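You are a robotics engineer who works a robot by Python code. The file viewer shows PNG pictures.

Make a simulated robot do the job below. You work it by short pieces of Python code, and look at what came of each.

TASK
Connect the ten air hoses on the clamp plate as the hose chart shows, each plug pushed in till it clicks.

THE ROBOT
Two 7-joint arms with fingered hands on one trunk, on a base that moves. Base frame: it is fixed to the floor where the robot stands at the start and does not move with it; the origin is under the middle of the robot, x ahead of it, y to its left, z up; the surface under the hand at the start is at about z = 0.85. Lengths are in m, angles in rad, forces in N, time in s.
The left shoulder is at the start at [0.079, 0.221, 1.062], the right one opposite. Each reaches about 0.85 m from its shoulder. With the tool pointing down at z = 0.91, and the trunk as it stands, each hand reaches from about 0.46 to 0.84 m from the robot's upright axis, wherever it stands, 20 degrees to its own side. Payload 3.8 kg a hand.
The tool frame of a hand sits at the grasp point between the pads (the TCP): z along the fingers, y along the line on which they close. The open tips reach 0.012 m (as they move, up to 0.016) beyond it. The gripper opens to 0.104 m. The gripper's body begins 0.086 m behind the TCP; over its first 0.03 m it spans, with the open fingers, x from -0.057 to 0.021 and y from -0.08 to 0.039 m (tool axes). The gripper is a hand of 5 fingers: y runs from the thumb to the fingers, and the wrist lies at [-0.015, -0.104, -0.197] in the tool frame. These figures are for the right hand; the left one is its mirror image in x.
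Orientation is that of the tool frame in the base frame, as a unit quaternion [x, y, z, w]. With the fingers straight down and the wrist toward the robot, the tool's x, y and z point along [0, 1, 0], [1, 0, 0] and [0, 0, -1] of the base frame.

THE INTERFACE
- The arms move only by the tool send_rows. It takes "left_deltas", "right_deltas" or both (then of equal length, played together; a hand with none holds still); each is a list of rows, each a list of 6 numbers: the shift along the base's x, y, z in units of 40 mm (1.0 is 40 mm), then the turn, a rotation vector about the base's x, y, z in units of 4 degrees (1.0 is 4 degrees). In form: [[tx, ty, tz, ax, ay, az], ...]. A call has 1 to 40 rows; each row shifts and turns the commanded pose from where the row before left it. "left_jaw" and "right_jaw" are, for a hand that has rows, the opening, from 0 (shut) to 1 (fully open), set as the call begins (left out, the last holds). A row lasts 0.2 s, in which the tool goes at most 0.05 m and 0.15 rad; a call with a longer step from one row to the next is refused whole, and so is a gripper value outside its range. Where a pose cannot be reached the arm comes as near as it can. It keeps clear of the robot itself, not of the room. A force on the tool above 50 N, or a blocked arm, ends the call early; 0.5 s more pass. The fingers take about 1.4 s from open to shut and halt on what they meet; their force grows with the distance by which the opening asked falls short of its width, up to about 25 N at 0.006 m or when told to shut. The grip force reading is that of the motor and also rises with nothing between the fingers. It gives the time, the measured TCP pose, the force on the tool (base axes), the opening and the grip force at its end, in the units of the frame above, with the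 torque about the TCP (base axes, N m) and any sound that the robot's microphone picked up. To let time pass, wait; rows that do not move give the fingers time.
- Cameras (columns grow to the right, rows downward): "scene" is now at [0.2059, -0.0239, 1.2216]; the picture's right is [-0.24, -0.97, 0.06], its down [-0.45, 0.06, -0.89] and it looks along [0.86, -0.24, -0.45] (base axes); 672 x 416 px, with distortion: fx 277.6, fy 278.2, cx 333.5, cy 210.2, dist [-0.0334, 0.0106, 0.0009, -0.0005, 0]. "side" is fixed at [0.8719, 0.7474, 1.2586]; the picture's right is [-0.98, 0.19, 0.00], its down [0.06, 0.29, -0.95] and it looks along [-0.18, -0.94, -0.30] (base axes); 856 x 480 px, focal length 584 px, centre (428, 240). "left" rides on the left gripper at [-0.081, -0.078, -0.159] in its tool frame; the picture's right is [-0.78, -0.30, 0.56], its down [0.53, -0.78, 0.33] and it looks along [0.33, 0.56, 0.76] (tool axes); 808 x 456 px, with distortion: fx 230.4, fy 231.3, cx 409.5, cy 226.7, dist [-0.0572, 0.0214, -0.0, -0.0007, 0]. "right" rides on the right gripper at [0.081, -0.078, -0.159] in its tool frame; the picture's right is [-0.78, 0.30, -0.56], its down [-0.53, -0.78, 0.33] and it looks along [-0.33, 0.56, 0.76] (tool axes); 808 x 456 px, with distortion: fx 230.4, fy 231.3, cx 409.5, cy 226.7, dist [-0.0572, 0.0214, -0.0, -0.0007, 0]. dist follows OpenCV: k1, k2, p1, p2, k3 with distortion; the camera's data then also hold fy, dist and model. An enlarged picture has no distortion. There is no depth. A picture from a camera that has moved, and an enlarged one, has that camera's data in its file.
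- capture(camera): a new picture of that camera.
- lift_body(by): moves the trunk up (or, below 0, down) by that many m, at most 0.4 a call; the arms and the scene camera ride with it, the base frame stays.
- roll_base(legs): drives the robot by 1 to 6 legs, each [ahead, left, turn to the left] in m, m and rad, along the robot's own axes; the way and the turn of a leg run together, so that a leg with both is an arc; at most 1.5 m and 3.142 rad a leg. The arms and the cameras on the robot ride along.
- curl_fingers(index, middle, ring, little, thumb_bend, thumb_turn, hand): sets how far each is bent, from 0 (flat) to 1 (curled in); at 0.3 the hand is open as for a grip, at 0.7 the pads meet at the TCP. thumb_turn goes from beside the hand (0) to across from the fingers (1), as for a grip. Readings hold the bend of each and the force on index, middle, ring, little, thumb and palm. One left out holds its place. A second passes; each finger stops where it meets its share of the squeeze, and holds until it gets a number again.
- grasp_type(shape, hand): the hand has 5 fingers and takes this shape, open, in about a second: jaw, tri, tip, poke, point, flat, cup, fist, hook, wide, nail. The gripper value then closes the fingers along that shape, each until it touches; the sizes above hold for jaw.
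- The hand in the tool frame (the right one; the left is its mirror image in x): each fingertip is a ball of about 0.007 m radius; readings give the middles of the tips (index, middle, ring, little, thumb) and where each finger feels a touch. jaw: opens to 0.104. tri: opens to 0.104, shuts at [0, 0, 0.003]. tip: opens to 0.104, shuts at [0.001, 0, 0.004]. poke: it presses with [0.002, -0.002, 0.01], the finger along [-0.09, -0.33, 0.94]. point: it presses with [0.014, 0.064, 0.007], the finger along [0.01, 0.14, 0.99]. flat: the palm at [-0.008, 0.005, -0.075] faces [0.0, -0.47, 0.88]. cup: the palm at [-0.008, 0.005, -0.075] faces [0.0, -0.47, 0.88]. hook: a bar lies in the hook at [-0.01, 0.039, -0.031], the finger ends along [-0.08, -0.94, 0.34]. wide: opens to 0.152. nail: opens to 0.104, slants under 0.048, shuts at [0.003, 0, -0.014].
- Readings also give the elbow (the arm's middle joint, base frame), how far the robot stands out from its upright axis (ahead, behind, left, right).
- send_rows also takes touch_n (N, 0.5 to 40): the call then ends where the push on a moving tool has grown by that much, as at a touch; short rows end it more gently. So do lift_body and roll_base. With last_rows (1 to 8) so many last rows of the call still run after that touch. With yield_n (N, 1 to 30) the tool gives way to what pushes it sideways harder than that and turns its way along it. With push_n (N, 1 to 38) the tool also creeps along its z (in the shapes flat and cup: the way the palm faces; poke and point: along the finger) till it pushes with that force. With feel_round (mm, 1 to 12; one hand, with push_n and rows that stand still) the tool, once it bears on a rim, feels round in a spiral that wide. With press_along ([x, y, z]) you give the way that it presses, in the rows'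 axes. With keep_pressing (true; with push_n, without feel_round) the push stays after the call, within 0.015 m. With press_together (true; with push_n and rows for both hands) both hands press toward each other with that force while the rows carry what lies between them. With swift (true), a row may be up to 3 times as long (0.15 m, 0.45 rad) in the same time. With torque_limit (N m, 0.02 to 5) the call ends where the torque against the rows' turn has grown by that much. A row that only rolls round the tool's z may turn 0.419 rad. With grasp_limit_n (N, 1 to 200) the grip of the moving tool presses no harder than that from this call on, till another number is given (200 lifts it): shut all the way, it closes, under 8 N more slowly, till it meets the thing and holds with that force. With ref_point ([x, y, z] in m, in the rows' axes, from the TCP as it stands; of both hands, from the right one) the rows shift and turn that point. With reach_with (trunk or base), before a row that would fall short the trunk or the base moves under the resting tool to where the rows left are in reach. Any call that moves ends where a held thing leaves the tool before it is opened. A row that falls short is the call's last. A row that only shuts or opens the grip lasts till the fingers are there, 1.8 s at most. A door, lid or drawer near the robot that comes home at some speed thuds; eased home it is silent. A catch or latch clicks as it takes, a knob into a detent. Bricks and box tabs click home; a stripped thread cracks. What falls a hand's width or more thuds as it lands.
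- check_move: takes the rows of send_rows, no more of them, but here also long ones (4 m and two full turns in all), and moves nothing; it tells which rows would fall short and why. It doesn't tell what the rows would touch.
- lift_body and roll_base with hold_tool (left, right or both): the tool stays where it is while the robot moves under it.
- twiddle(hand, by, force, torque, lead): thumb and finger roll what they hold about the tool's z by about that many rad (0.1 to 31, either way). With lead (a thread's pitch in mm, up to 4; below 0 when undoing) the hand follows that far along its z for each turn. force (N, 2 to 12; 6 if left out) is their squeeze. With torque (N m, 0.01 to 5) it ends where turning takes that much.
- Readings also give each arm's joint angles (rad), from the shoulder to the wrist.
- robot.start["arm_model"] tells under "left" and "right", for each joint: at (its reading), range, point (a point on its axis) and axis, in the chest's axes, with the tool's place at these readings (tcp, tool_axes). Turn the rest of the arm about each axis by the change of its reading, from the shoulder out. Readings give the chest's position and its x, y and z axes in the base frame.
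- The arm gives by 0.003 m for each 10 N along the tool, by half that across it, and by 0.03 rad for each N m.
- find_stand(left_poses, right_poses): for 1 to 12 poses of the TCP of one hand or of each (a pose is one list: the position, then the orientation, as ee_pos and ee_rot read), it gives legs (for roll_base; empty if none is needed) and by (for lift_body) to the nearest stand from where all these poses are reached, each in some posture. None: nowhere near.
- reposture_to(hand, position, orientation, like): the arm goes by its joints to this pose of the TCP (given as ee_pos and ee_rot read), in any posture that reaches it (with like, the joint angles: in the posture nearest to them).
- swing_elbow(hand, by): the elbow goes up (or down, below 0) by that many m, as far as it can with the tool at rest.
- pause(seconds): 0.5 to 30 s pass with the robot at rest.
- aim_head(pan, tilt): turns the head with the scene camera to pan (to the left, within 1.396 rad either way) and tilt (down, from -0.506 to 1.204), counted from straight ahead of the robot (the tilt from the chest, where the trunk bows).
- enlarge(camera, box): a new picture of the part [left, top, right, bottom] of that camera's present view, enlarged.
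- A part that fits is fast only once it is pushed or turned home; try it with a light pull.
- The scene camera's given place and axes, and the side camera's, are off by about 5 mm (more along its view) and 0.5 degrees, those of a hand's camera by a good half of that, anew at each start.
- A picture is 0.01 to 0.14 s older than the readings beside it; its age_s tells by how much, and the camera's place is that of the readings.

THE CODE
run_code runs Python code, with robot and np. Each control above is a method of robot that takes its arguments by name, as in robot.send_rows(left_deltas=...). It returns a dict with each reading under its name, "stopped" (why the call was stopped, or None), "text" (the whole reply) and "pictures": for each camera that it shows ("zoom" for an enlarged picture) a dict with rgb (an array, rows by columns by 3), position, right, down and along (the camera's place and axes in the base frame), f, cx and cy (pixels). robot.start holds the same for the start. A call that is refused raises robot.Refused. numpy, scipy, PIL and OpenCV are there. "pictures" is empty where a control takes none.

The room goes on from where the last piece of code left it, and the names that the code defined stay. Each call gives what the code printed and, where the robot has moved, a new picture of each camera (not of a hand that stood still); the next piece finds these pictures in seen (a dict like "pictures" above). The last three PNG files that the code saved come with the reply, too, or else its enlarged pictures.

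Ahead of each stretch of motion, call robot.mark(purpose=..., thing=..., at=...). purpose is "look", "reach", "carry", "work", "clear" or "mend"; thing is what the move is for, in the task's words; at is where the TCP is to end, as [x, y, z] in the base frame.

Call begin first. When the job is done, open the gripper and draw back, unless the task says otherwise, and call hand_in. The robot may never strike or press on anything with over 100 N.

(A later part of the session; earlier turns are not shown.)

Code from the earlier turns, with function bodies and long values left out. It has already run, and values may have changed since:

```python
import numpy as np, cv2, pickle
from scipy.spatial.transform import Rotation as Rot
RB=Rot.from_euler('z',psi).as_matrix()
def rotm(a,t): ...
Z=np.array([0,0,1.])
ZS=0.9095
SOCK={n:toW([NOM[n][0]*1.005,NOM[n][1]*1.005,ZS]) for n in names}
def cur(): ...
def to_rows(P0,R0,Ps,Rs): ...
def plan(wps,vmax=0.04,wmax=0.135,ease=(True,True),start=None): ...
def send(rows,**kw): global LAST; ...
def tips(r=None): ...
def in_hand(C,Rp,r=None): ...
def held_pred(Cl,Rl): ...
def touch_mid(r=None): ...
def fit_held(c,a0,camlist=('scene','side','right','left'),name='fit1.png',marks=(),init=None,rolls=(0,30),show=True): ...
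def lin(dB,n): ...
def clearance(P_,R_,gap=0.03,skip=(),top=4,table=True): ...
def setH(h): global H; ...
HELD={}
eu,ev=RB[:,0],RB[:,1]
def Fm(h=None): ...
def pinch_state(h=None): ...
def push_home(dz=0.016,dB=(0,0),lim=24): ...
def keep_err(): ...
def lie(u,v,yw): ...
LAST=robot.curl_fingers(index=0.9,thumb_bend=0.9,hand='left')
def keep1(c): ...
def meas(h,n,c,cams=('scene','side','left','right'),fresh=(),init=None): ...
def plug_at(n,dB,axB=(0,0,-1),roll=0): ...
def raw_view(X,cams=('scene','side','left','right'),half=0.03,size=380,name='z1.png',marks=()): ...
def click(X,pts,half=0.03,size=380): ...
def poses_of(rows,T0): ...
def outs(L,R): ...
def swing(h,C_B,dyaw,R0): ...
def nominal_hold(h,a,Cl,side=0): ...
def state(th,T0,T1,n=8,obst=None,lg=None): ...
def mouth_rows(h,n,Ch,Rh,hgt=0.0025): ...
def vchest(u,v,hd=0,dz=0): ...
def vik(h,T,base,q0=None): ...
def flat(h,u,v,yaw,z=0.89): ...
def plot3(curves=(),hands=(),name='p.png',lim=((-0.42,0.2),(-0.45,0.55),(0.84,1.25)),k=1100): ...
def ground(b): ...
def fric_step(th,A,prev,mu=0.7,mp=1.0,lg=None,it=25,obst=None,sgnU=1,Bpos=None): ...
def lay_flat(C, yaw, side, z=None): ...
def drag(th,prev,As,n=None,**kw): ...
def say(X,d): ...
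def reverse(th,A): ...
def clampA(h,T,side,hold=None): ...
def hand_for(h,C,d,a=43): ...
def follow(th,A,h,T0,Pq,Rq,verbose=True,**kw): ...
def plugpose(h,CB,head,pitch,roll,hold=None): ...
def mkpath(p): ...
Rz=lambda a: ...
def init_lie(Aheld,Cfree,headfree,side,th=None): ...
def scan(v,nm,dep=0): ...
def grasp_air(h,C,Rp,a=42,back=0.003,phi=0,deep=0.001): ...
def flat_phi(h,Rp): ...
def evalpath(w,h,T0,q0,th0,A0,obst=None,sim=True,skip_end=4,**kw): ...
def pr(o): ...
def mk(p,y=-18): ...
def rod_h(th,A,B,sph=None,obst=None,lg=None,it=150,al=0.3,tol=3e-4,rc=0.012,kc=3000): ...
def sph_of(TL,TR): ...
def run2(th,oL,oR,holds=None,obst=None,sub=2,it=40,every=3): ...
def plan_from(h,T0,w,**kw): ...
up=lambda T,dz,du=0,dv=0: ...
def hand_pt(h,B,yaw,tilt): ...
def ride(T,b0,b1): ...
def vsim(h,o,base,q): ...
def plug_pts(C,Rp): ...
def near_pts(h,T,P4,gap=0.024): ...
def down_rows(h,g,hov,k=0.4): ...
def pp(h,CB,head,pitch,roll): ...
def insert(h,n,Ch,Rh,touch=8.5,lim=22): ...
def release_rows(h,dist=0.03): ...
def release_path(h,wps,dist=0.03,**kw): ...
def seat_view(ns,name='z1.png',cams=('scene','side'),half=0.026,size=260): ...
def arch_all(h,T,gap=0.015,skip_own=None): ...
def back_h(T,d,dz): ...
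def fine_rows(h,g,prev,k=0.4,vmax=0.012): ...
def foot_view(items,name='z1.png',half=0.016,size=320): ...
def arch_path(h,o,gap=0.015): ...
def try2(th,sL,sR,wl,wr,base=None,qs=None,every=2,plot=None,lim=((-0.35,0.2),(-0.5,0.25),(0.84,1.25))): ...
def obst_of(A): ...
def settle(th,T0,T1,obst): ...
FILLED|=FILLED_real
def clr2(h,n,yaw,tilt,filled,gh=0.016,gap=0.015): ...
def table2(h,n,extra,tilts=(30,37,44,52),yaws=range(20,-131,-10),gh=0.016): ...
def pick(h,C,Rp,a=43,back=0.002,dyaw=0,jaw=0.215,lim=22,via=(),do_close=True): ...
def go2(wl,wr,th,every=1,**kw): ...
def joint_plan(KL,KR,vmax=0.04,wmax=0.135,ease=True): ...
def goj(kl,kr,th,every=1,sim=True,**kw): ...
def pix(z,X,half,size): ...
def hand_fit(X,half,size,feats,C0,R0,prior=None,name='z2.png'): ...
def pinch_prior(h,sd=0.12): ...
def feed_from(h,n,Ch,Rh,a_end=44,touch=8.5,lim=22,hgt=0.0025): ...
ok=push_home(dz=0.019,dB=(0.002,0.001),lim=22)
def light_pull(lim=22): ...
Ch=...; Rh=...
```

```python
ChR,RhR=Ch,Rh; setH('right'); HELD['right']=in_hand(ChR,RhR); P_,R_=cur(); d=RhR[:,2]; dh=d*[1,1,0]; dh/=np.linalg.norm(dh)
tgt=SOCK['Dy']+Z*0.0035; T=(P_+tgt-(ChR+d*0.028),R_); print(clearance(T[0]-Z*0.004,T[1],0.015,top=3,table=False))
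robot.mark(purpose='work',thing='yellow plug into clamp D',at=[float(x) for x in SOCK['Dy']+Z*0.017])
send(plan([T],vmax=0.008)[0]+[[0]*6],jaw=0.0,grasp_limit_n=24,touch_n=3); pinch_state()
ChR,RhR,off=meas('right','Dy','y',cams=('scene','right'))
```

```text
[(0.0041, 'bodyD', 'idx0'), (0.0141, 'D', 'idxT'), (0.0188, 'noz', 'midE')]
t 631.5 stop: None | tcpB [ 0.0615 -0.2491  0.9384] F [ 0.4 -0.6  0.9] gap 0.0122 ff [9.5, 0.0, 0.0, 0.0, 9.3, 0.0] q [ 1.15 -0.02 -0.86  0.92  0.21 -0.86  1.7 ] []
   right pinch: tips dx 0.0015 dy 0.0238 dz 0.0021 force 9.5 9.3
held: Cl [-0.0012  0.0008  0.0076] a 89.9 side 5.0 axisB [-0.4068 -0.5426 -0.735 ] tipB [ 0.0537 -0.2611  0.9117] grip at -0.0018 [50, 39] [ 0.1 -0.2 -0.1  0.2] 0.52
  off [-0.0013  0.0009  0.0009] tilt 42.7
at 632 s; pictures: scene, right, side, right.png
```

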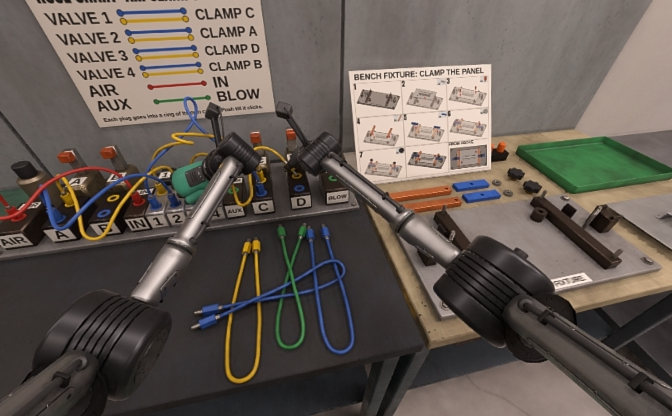

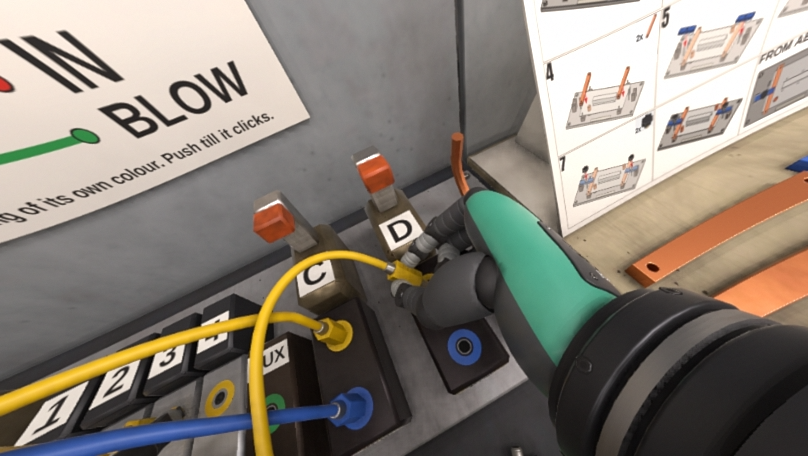

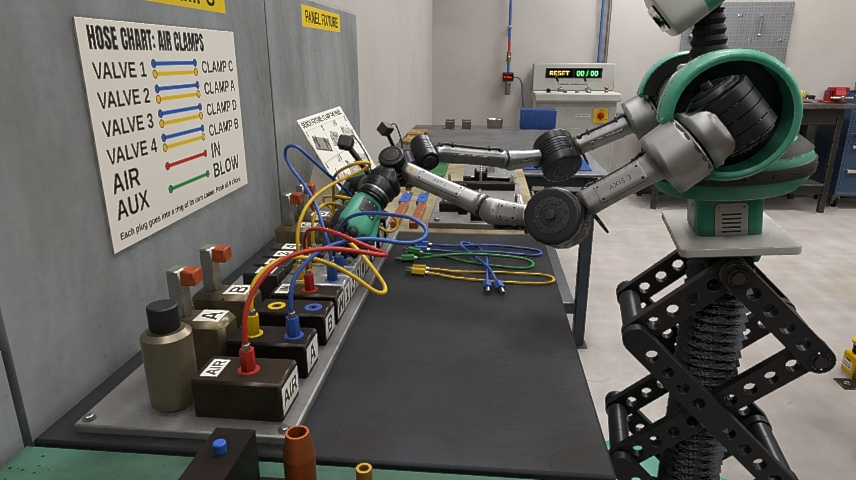

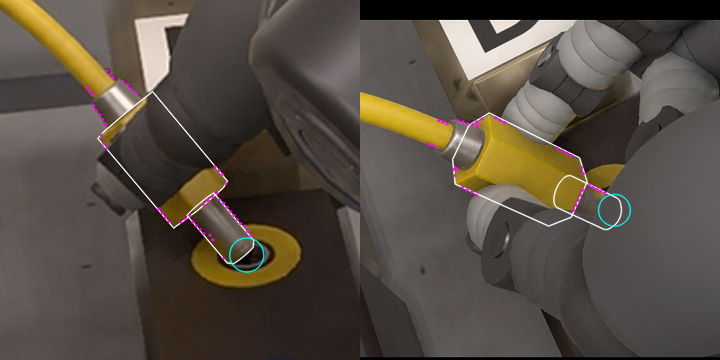

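```python
def stand_up(h,n,Ch,Rh,t_end=14,step=3.5,touch=6):
    setH(h); Pc,Rc=cur(); d=Rh[:,2]; g=Pc+Rc@touch_mid(); Lg=(Ch+d*0.028-g)@d; gp=Ch+d*0.028-d*Lg; gl=gp-Pc
    t0=np.degrees(np.arccos(-d[2])); dh=d*[1,1,0]; dh/=np.linalg.norm(dh); Ps=[]
    for t in np.r_[t0,t0,np.arange(t0-step,t_end-0.01,-step)]:
        dep=np.interp(t,[0,5,12,20,30,43],[0.010,0.0072,0.0052,0.0034,0.0022,0.0014]); tr=np.radians(t); dd=dh*np.sin(tr)-Z*np.cos(tr)
        Ps.append(SOCK[n]+dh*0.001*t/43-Z*dep-dd*Lg-gl)
    send(to_rows(Pc,Rc,Ps,[Rc]*len(Ps))+[[0]*6],jaw=0.0,grasp_limit_n=24,touch_n=touch); pinch_state(); print('  short',((cur()[0]-Ps[-1])@RB).round(4))
    HELD[h]=in_hand(Ps[-1]+gl+dd*(Lg-0.028)+(cur()[0]-Ps[-1]),Rot.align_vectors([dd],[d])[0].as_matrix()@Rh)
stand_up('right','Dy',ChR,RhR)
ChR,RhR,off=meas('right','Dy','y',cams=('scene','right'))
```

```text
t 634.2 stop: None | tcpB [ 0.0553 -0.2599  0.9393] F [ 0.1  0.  -0.1] gap 0.0124 ff [9.5, 0.1, 0.1, 0.0, 9.6, 0.1] q [ 1.12  0.03 -0.85  1.    0.21 -0.89  1.7 ] []
   right pinch: tips dx 0.0015 dy 0.0238 dz 0.0021 force 9.5 9.6
  short [ 0.0004  0.0005 -0.0005]
held: Cl [-0.0015  0.0007  0.007 ] a 90.5 side 4.8 axisB [-0.4144 -0.5466 -0.7276] tipB [ 0.0468 -0.2724  0.913 ] grip at -0.0014 [46, 42] [ 0.4 -0.1 -0.4  0.2] 0.64
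  off [-0.0082 -0.0104  0.0022] tilt 43.3
at 634 s; pictures: scene, right, side, right.png
```

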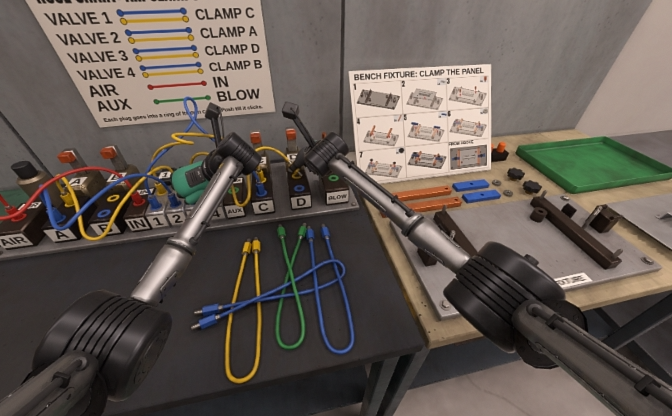

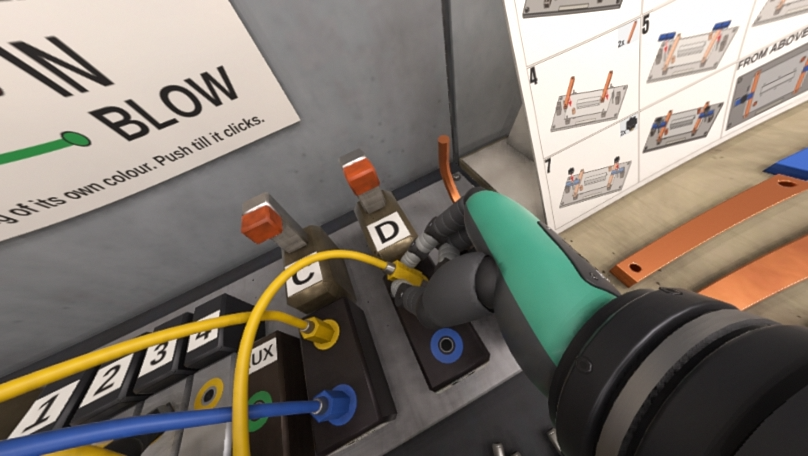

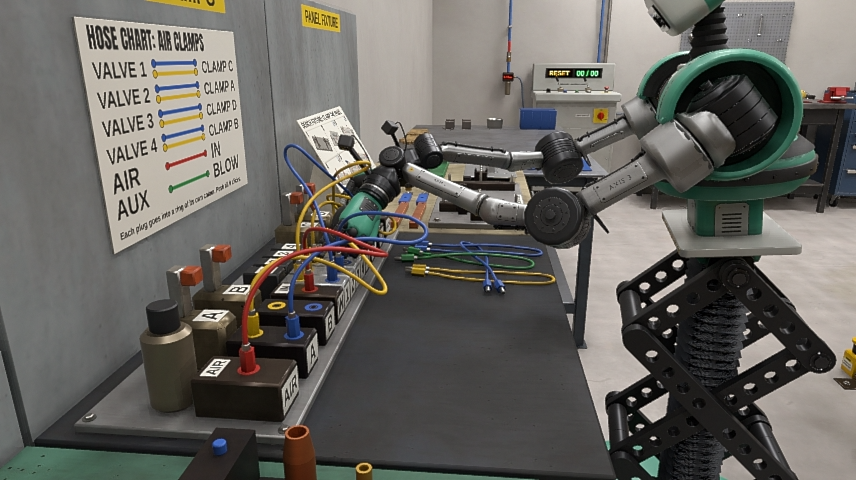

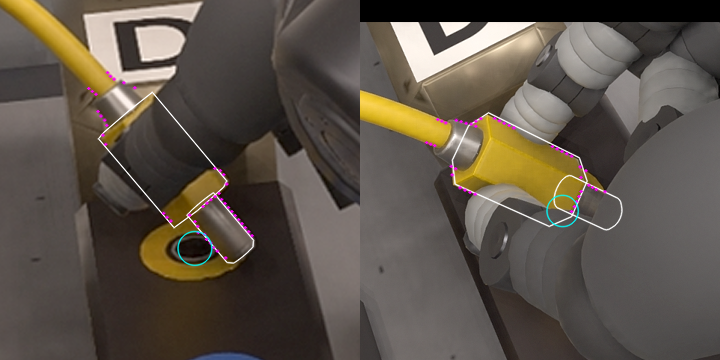

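```python
setH('right'); P_,R_=cur(); d=RhR[:,2]; dh=d*[1,1,0]; dh/=np.linalg.norm(dh); tip=ChR+d*0.028
dv=SOCK['Dy']+dh*0.0005-tip; dv[2]=0
send(plan([(P_+dv*0.5+Z*0.0015,None),(P_+dv,R_)],vmax=0.006)[0]+[[0]*6],jaw=0.0,grasp_limit_n=24)
Ch,Rh=held_pred(*HELD['right']); e=(Ch+Rh[:,2]*0.028-SOCK['Dy']-dh*0.0005)@RB; print('off',e.round(4))
send(lin([-0.6*e[0],-0.6*e[1],-0.0015],1)+lin([0,0,-0.005],4)+[[0]*6],jaw=0.0,grasp_limit_n=24,touch_n=2.0); pinch_state()
ChR,RhR,off=meas('right','Dy','y',cams=('scene','right')); raw_view(SOCK['Dy']+Z*0.008,cams=('scene','right'),half=0.02,size=400)
```

```text
t 635.5 stop: None | tcpB [ 0.0633 -0.2493  0.9392] F [ 0.1  0.  -0.3] gap 0.0128 ff [9.7, 0.0, 0.0, 0.1, 9.5, 0.0] q [ 1.15 -0.02 -0.85  0.92  0.2  -0.86  1.7 ] []
off [0.0001 0.0005 0.0022]
t 637.2 stop: None | tcpB [ 0.0634 -0.2504  0.933 ] F [-1.2 -0.3  0.6] gap 0.0128 ff [9.9, 0.0, 0.1, 0.0, 9.8, 0.1] q [ 1.14 -0.03 -0.85  0.9   0.2  -0.85  1.7 ] []
   right pinch: tips dx -0.0002 dy 0.0251 dz 0.0034 force 9.9 9.8
held: Cl [-0.0008 -0.001   0.0053] a 93.5 side 5.3 axisB [-0.4282 -0.585  -0.6888] tipB [ 0.0528 -0.2635  0.9096] grip at -0.0018 [45, 43] [-0.  -0.3  0.1  0.3] 0.58
  off [-0.0022 -0.0015 -0.0012] tilt 46.5
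at 638 s; pictures: scene, right, side, right.png, z1.png
```

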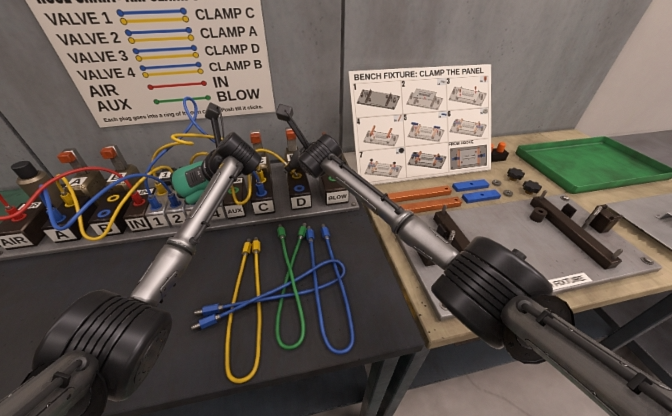

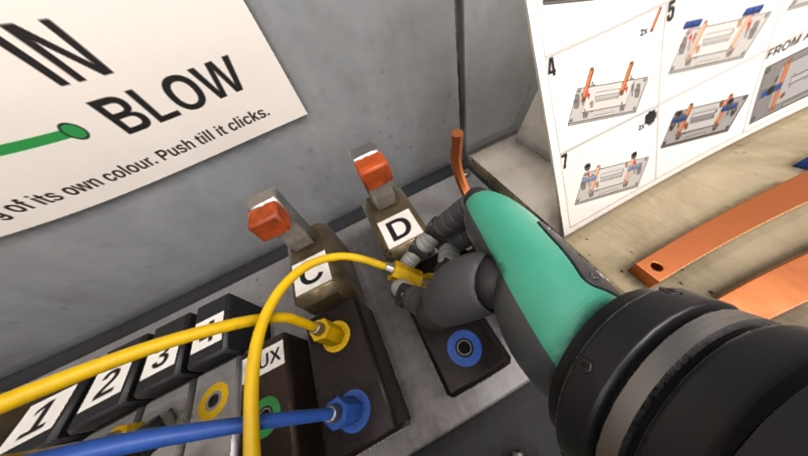

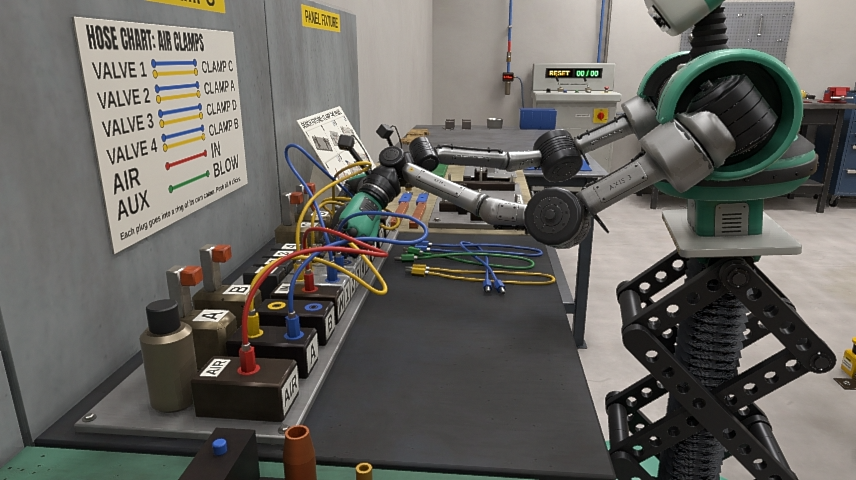

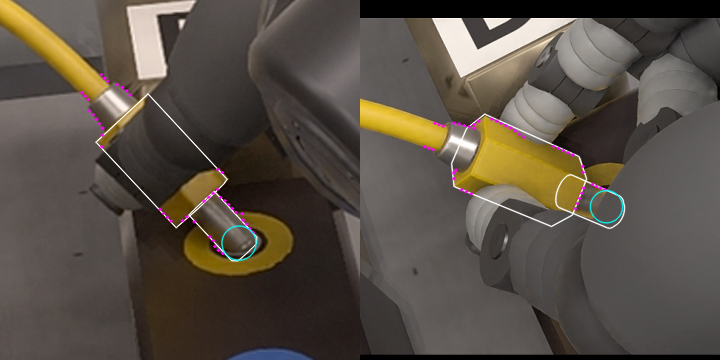

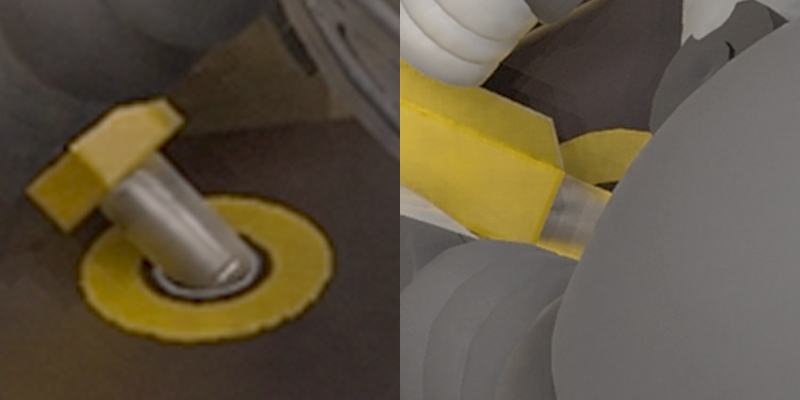

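```python
setH('right'); P_,R_=cur(); d=RhR[:,2]; dh=d*[1,1,0]; dh/=np.linalg.norm(dh)
s=np.arange(1,8)*0.0019; rise=np.interp(s,[0,0.002,0.0057,0.0133],[0,0.0,0.0015,0.002]); Ps=[P_+dh*a+Z*b+eu*0.001*a/0.0133 for a,b in zip(s,rise)]
send(to_rows(P_,R_,Ps,[R_]*7)+[[0]*6],jaw=0.0,grasp_limit_n=24,touch_n=7); pinch_state()
tr=np.radians(18); HELD['right']=in_hand(*plug_at('Dy',[0,0,-0.003],(dh*np.sin(tr)-Z*np.cos(tr))@RB))
ChR,RhR,off=meas('right','Dy','y',cams=('scene','right')); raw_view(SOCK['Dy']+Z*0.012,cams=('scene','right'),half=0.025,size=400)
```

```text
t 639.8 stop: stopped in row 7 (right hand): the force on the tool changed by as much as was asked; the commanded pose now lies on the row's line, as far along as the tool got | tcpB [ 0.0601 -0.2545  0.9354] F [2.1 1.3 1.4] gap 0.0104 ff [22.2, 0.0, 0.1, 0.1, 21.8, 0.0] q [ 1.12  0.   -0.84  0.96  0.2  -0.86  1.69] []
   right pinch: tips dx -0.0011 dy 0.0234 dz 0.0029 force 22.2 21.8
held: Cl [0.0003 0.0007 0.0047] a 81.7 side 2.7 axisB [-0.3542 -0.432  -0.8294] tipB [ 0.0531 -0.2642  0.9092] grip at -0.0016 [41, 37] [-0.5 -0.2  0.5 -0. ] 0.58
  off [-0.0019 -0.0022 -0.0016] tilt 34.0
at 640 s; pictures: scene, right, side, right.png, z1.png
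```

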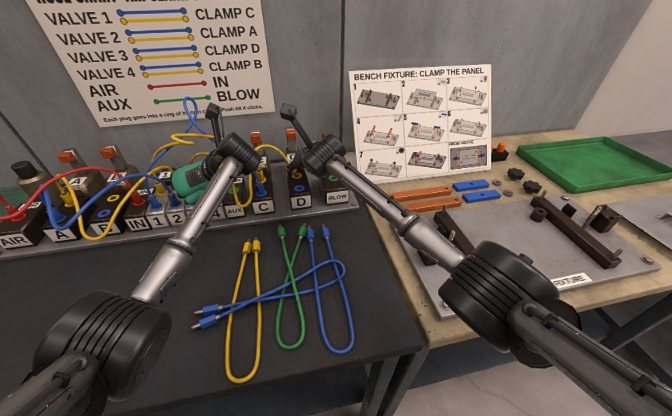

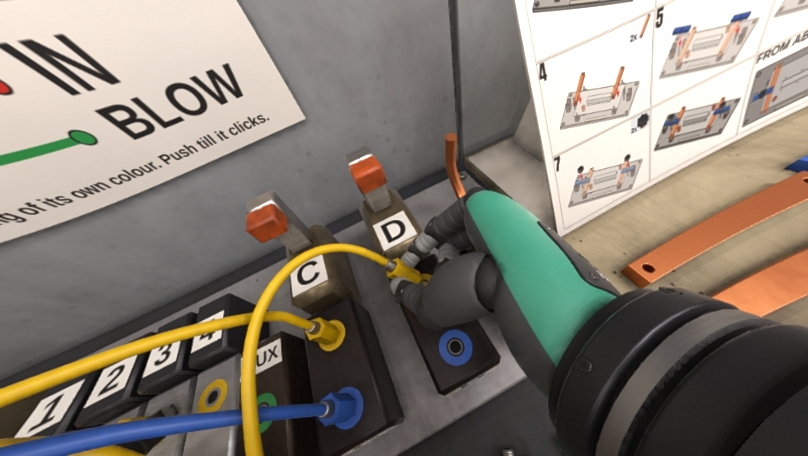

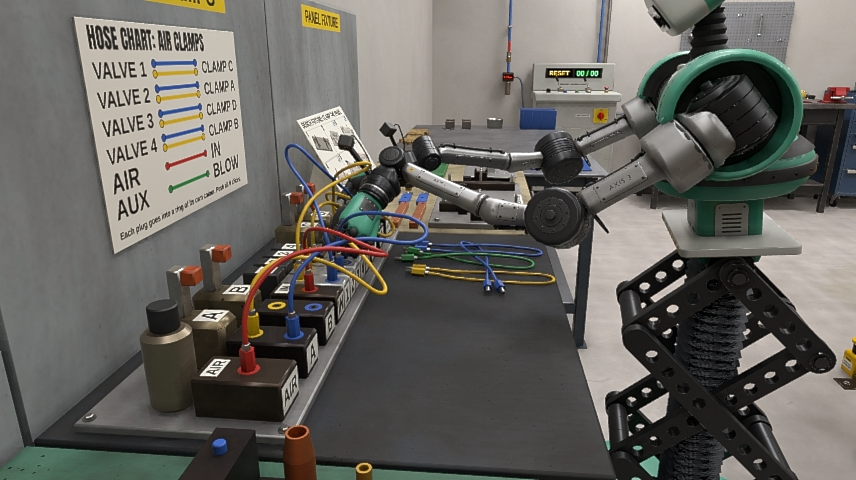

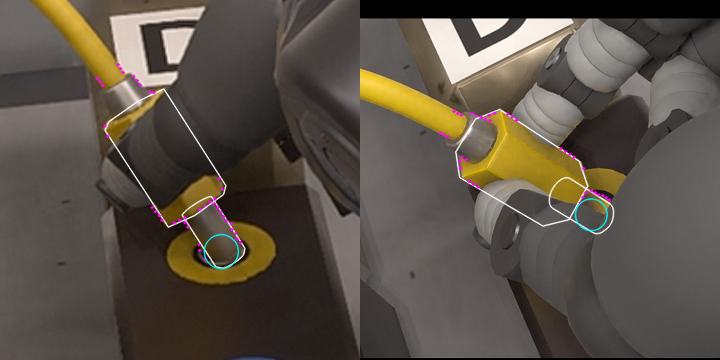

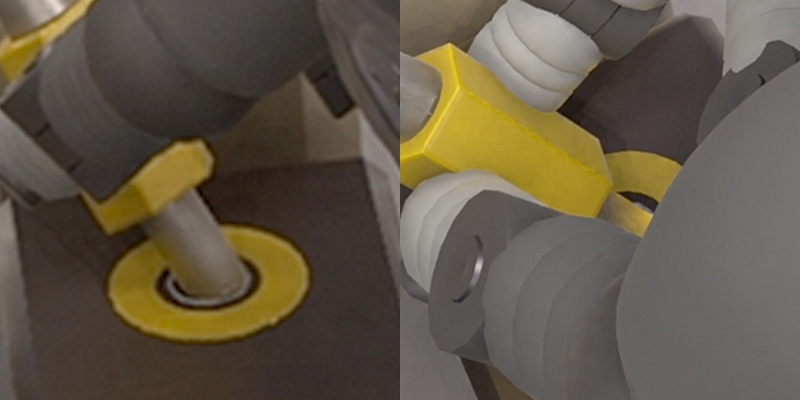

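```python
setH('right'); P_,R_=cur(); g=P_+R_@touch_mid(); rem=(SOCK['Dy']-g)*[1,1,0]; print((rem@RB).round(4)); n_=np.linalg.norm(rem)
s=np.linspace(0,1,8)[1:]; rise=np.interp(s,[0,0.3,0.6,1],[0,0.0015,0.0018,0.0008]); Ps=[P_+rem*a*0.85+Z*b for a,b in zip(s,rise)]
send(to_rows(P_,R_,Ps,[R_]*7)+[[0]*6],jaw=0.0,grasp_limit_n=20,touch_n=8); pinch_state()
tr=np.radians(12); HELD['right']=in_hand(*plug_at('Dy',[0,0,-0.004],(dh*np.sin(tr)-Z*np.cos(tr))@RB))
ChR,RhR,off=meas('right','Dy','y',cams=('scene','right')); raw_view(SOCK['Dy']+Z*0.012,cams=('scene','right'),half=0.025,size=400)
```

```text
[-0.0071 -0.0096  0.    ]
t 641.6 stop: None | tcpB [ 0.0532 -0.2644  0.9378] F [ 0.5 -0.1  1.9] gap 0.0122 ff [7.7, 0.0, 0.1, 0.1, 7.6, 0.0] q [ 1.09  0.04 -0.83  1.03  0.2  -0.89  1.69] []
   right pinch: tips dx 0.0012 dy 0.0255 dz 0.0025 force 7.7 7.6
held: Cl [-0.0004 -0.0016  0.0054] a 82.4 side 5.0 axisB [-0.337  -0.4659 -0.8181] tipB [ 0.045  -0.2735  0.911 ] grip at -0.0015 [26, 34] [-0.3  0.1  0.2 -0.2] 0.77
  off [-0.01   -0.0115  0.0002] tilt 35.1
at 642 s; pictures: scene, right, side, right.png, z1.png
```

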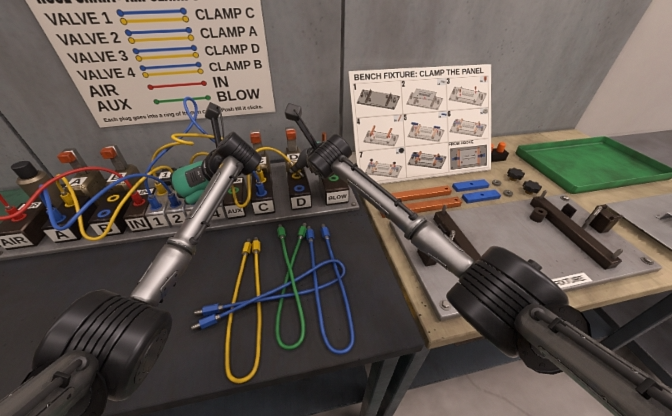

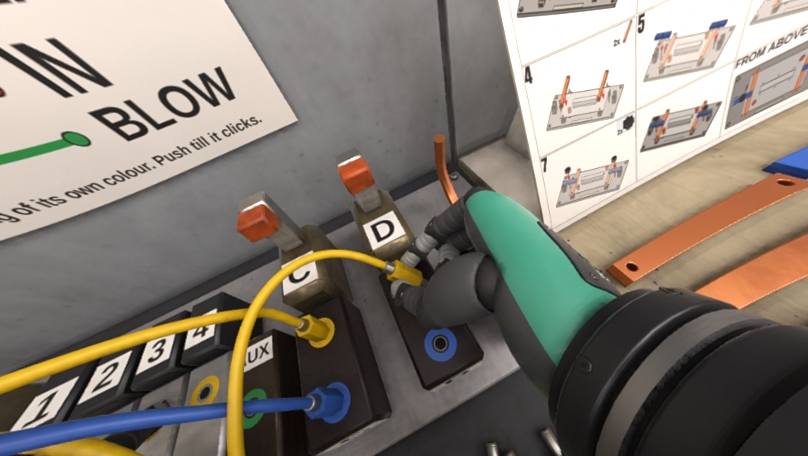

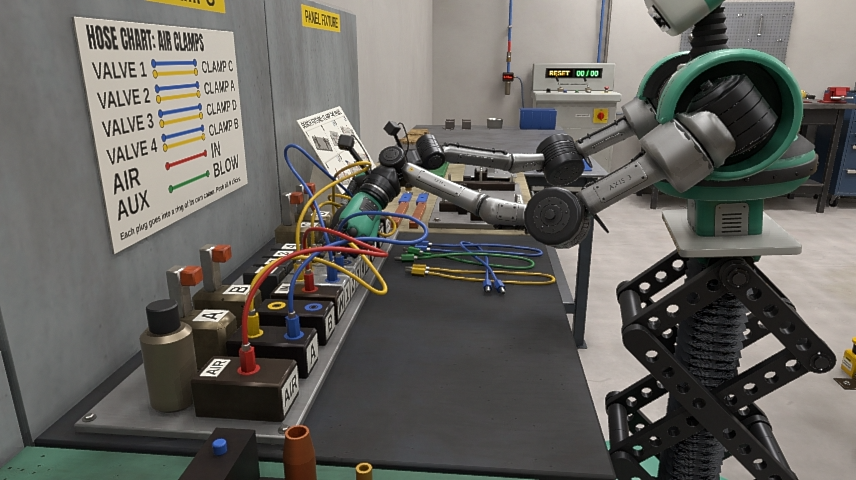

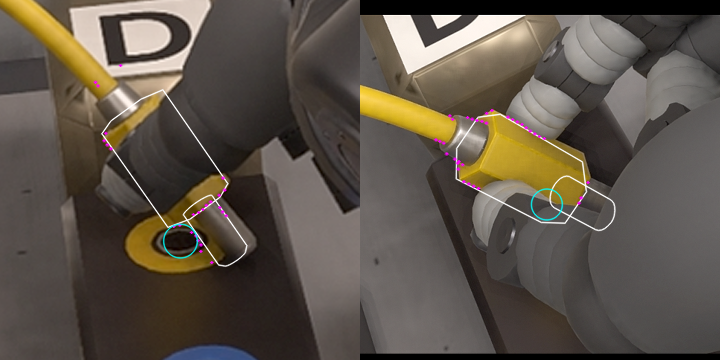

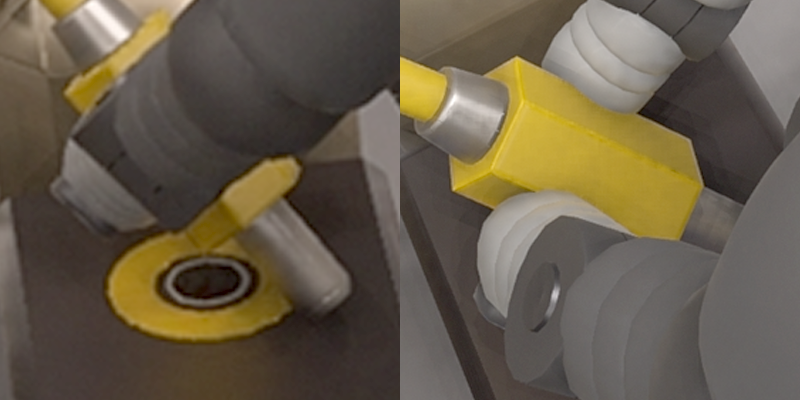

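```python
setH('right'); HELD['right']=nominal_hold('right',88,[-0.0005,0.0005,0.0055],5); keep_err()
ChR,RhR,off=meas('right','Dy','y',cams=('scene','right'))
P_,R_=cur(); d=RhR[:,2]; dh=d*[1,1,0]; dh/=np.linalg.norm(dh); tip=ChR+d*0.028
dv=SOCK['Dy']+dh*0.0005+Z*0.003-tip
send(plan([(P_+dv*[0.4,0.4,1]+Z*0.002,None),(P_+dv,R_)],vmax=0.007)[0]+[[0]*6],jaw=0.0,grasp_limit_n=20)
Ch,Rh=held_pred(*HELD['right']); e=(Ch+Rh[:,2]*0.028-SOCK['Dy']-dh*0.0005)@RB; print('off',e.round(4))
send(lin([-0.6*e[0],-0.6*e[1],-0.002],1)+lin([0,0,-(e[2]+0.0015)],3)+[[0]*6],jaw=0.0,grasp_limit_n=16,touch_n=2.0); pinch_state()
ChR,RhR,off=meas('right','Dy','y',cams=('scene','right')); raw_view(SOCK['Dy']+Z*0.008,cams=('scene','right'),half=0.02,size=400)
```

```text
held: Cl [-0.0008 -0.0003  0.0063] a 90.0 side 5.8 axisB [-0.3926 -0.5534 -0.7346] tipB [ 0.0446 -0.2766  0.9124] grip at -0.0016 [34, 46] [-0.3  0.1  0.2 -0.2] 0.53
  off [-0.0104 -0.0146  0.0016] tilt 42.7
t 643.1 stop: None | tcpB [ 0.0632 -0.2495  0.9383] F [ 0.2 -1.2 -0.2] gap 0.0123 ff [7.6, 0.1, 0.0, 0.1, 7.5, 0.1] q [ 1.14 -0.02 -0.83  0.92  0.19 -0.86  1.69] []
off [-0.0001  0.0007  0.0021]
t 644.3 stop: None | tcpB [ 0.0627 -0.2499  0.9325] F [ 0.3 -0.4  0.4] gap 0.0129 ff [6.5, 0.1, 0.1, 0.1, 6.4, 0.1] q [ 1.13 -0.03 -0.83  0.92  0.19 -0.84  1.69] []
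   right pinch: tips dx -0.0011 dy 0.0250 dz 0.0022 force 6.5 6.4
held: Cl [-0.0004  0.0014  0.0051] a 92.8 side 4.1 axisB [-0.4335 -0.5648 -0.7023] tipB [ 0.0538 -0.2639  0.909 ] grip at -0.0008 [49, 46] [-0.4  0.   0.3 -0.2] 0.64
  off [-0.0012 -0.0019 -0.0018] tilt 45.4
at 645 s; pictures: scene, right, side, right.png, z1.png
```

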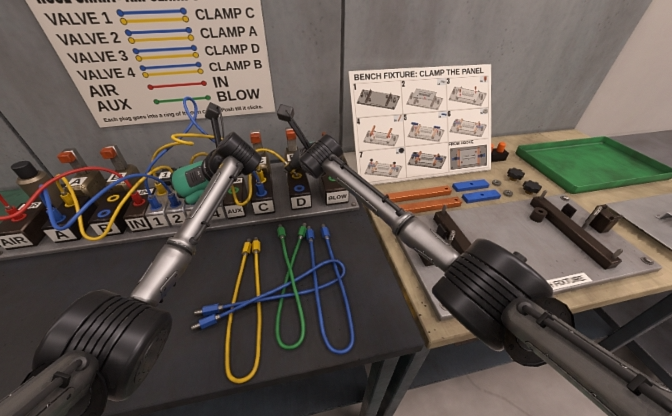

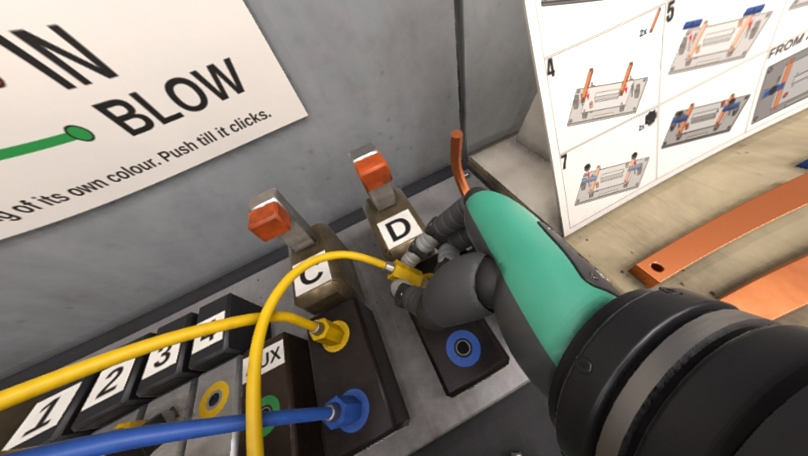

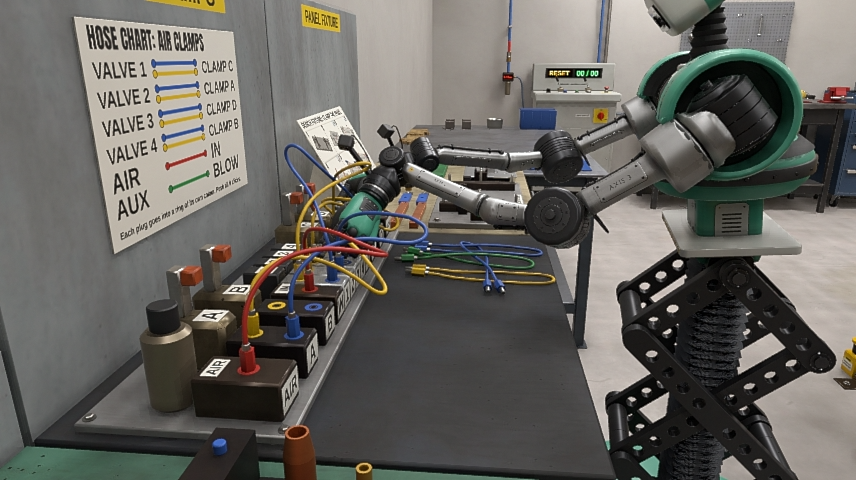

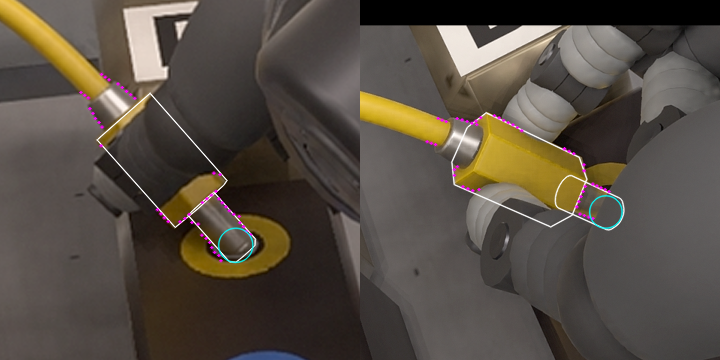

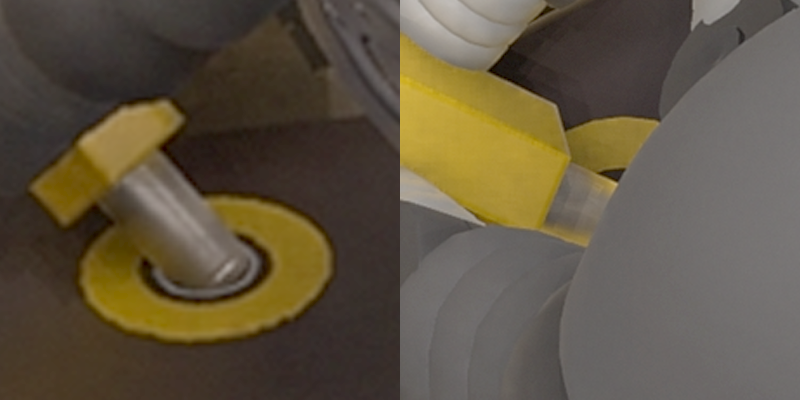

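```python
setH('right'); P_,R_=cur(); g=P_+R_@touch_mid(); gp=ChR+RhR[:,2]*((g-ChR)@RhR[:,2]); rem=(SOCK['Dy']-gp)*[1,1,0]; print((rem@RB).round(4))
s=np.linspace(0,1,11)[1:]; Ps=[P_+rem*a*1.03+Z*np.interp(a,[0,0.25,1],[0,-0.001,-0.0005]) for a in s]
send(to_rows(P_,R_,Ps,[R_]*10)+[[0]*6]*2,jaw=0.0,grasp_limit_n=16,touch_n=14); pinch_state()
tr=np.radians(8); HELD['right']=in_hand(*plug_at('Dy',[0,0,-0.006],(dh*np.sin(tr)-Z*np.cos(tr))@RB))
ChR,RhR,off=meas('right','Dy','y',cams=('scene','right')); raw_view(SOCK['Dy']+Z*0.012,cams=('scene','right'),half=0.025,size=400)
```

```text
[-0.0113 -0.0144  0.    ]
t 647.6 stop: None | tcpB [ 0.051  -0.2636  0.9343] F [2.3 1.5 4.8] gap 0.0101 ff [13.8, 0.0, 0.0, 0.1, 12.5, 0.1] q [ 1.08  0.04 -0.82  1.04  0.19 -0.88  1.69] []
   right pinch: tips dx 0.0009 dy 0.0169 dz 0.0022 force 13.8 12.5
held: Cl [ 0.0013 -0.0018  0.0017] a 53.4 side 1.3 axisB [-0.0717 -0.0679 -0.9951] tipB [ 0.0491 -0.2627  0.9063] grip at 0.0000 [26, 28] [ 0. -0. -0.  0.] 0.81
  off [-0.0059 -0.0007 -0.0045] tilt 5.7
at 648 s; pictures: scene, right, side, right.png, z1.png
```

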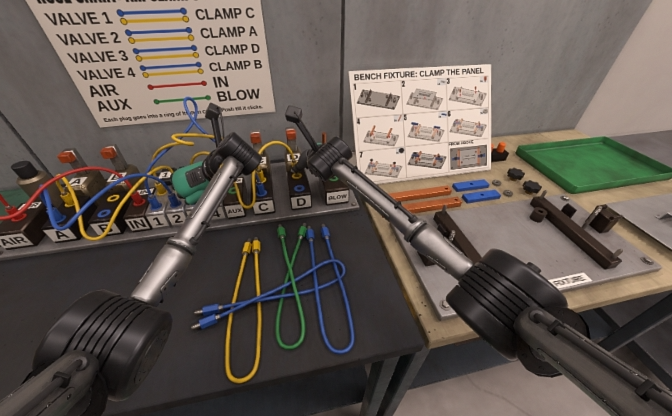

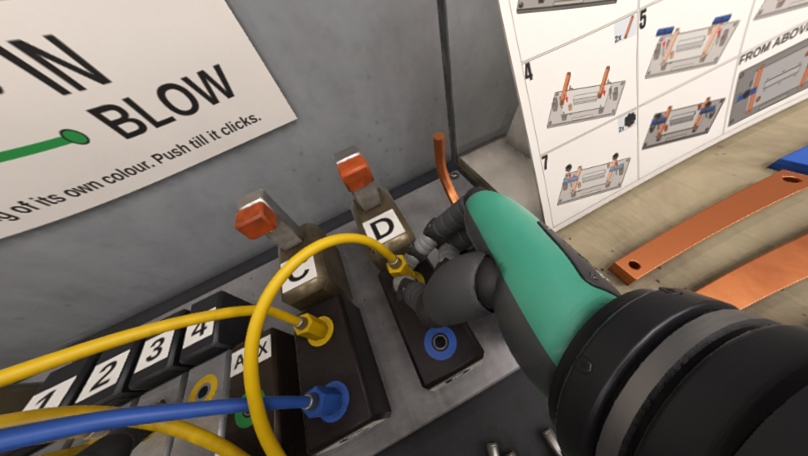

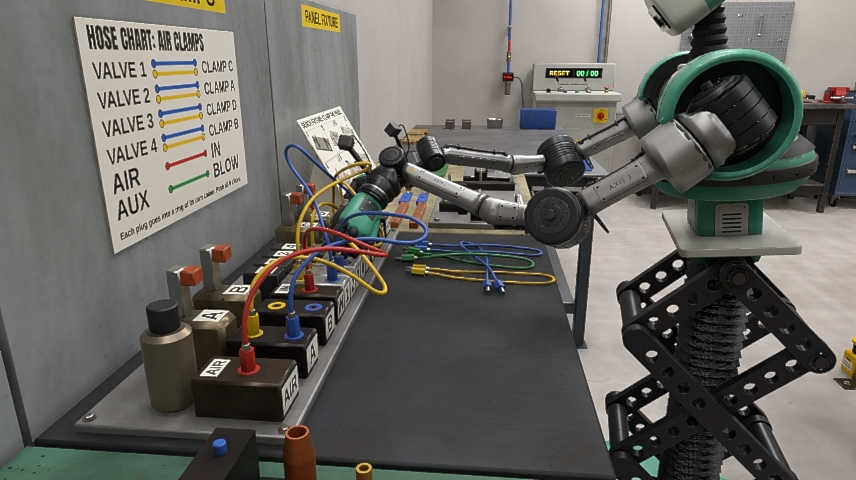

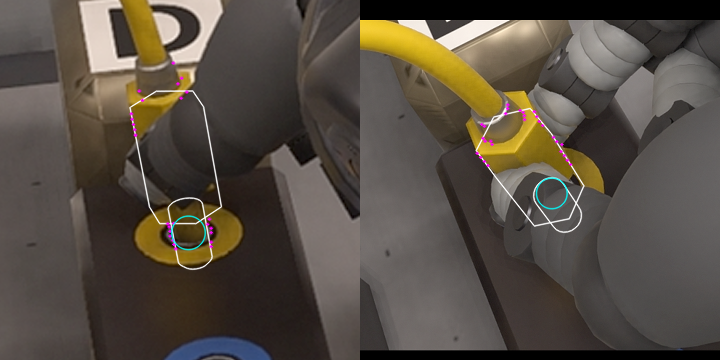

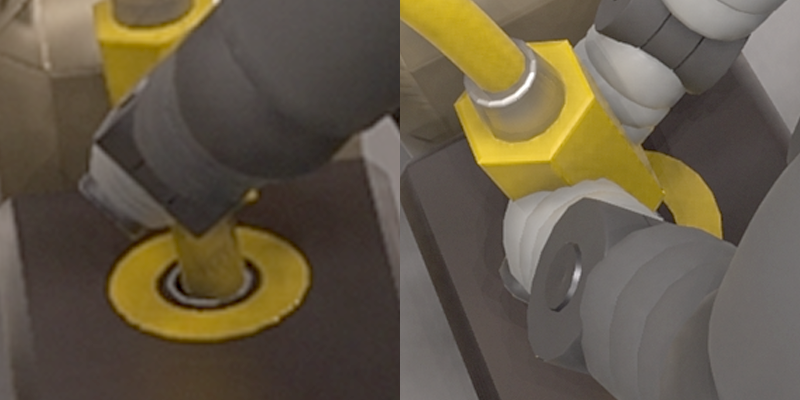

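```python
setH('right'); P_,R_=cur(); print(((tips()-SOCK['Dy'])@RB).round(4)); print([((P_+R_@np.array(t)-SOCK['Dy'])@RB).round(4) for t in LAST['right_touch'] if t is not None],LAST['right_ft_torque'])
raw_view(SOCK['Dy']+Z*0.022,cams=('scene','right'),half=0.03,size=640,marks=[SOCK['Dy'],SOCK['Dy']+Z*0.037])
```

```text
[[ 0.0044 -0.0043  0.0229]
 [-0.0097  0.0052  0.0242]]
[array([ 0.0031, -0.0035,  0.022 ]), array([-0.0084,  0.0042,  0.0247])] [0.0, -0.09, -0.01]
at 648 s; pictures: z1.png
```

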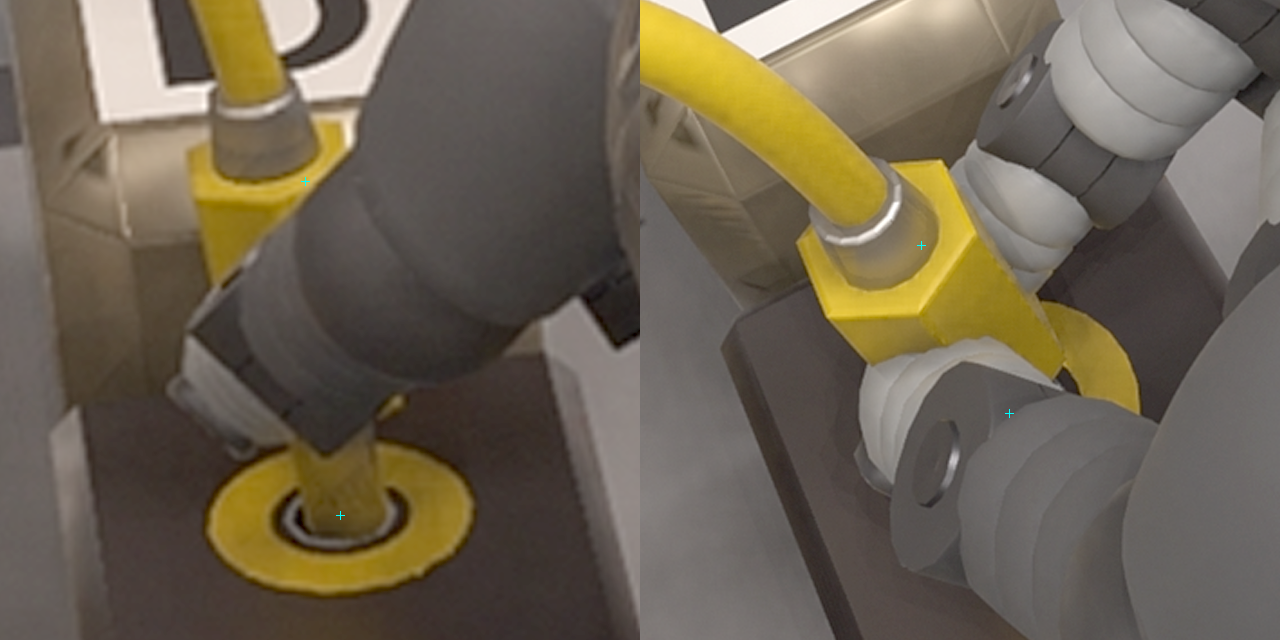

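```python
C0,R0=plug_at('Dy',[0,0,-0.004],(-0.08,-0.08,-1))
feats={'right':dict(v=[(833,318),(920,312),(975,230),(940,162),(797,243)],b=[(1062,360),(1035,297)],col=(855,200)),
       'scene':dict(top=(263,152),col=(254,93),v=[(190,150),(193,196)],e=[((193,196),(214,285))])}
pr_=lambda C,Rp:((C+Rp[:,2]*((ZS-C[2])/Rp[2,2])-SOCK['Dy'])[:2])/0.0007
ChR,RhR=hand_fit(SOCK['Dy']+Z*0.022,0.03,640,feats,C0,R0,pr_); print('tip',((ChR+RhR[:,2]*0.028-SOCK['Dy'])@RB).round(4),'centre',((ChR-SOCK['Dy'])@RB).round(4))
```

```text
cost 15.2 n 27 axisB [-0.054 -0.091 -0.994] tip sd [0.0004 0.0003 0.0004]
tip [-0.0011 -0.0011 -0.0017] centre [0.0004 0.0015 0.0261]
at 648 s; pictures: z2.png
```

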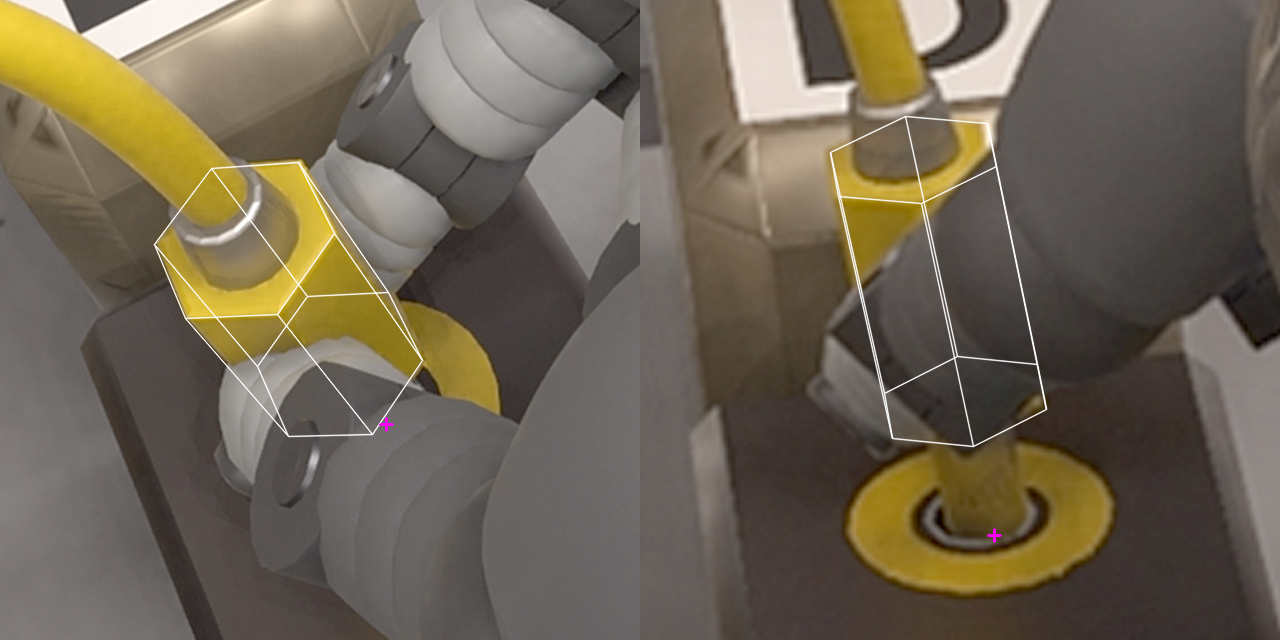

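```python
setH('right'); z0=cur()[0][2]
send(lin([0.0018,0.0011,-0.0005],2)+lin([0.0003,0,-0.005],4)+[[0]*6]*2,jaw=0.0,grasp_limit_n=18,touch_n=7); pinch_state(); print('sank',round(z0-cur()[0][2],4)); print(((tips()-SOCK['Dy'])@RB).round(4))
raw_view(SOCK['Dy']+Z*0.018,cams=('scene','right'),half=0.03,size=480,marks=[SOCK['Dy'],SOCK['Dy']+Z*0.032])
```

```text
t 649.4 stop: None | tcpB [ 0.0547 -0.2644  0.93  ] F [0.6 0.5 5.2] gap 0.0094 ff [14.7, 0.0, 0.0, 0.0, 14.8, 0.0] q [ 1.08  0.03 -0.82  1.01  0.19 -0.87  1.68] []
   right pinch: tips dx -0.0008 dy 0.0185 dz 0.0016 force 14.7 14.8
sank 0.0043
[[ 0.0087 -0.0064  0.0177]
 [-0.0055  0.0054  0.0199]]
at 649 s; pictures: scene, right, side, z1.png
```

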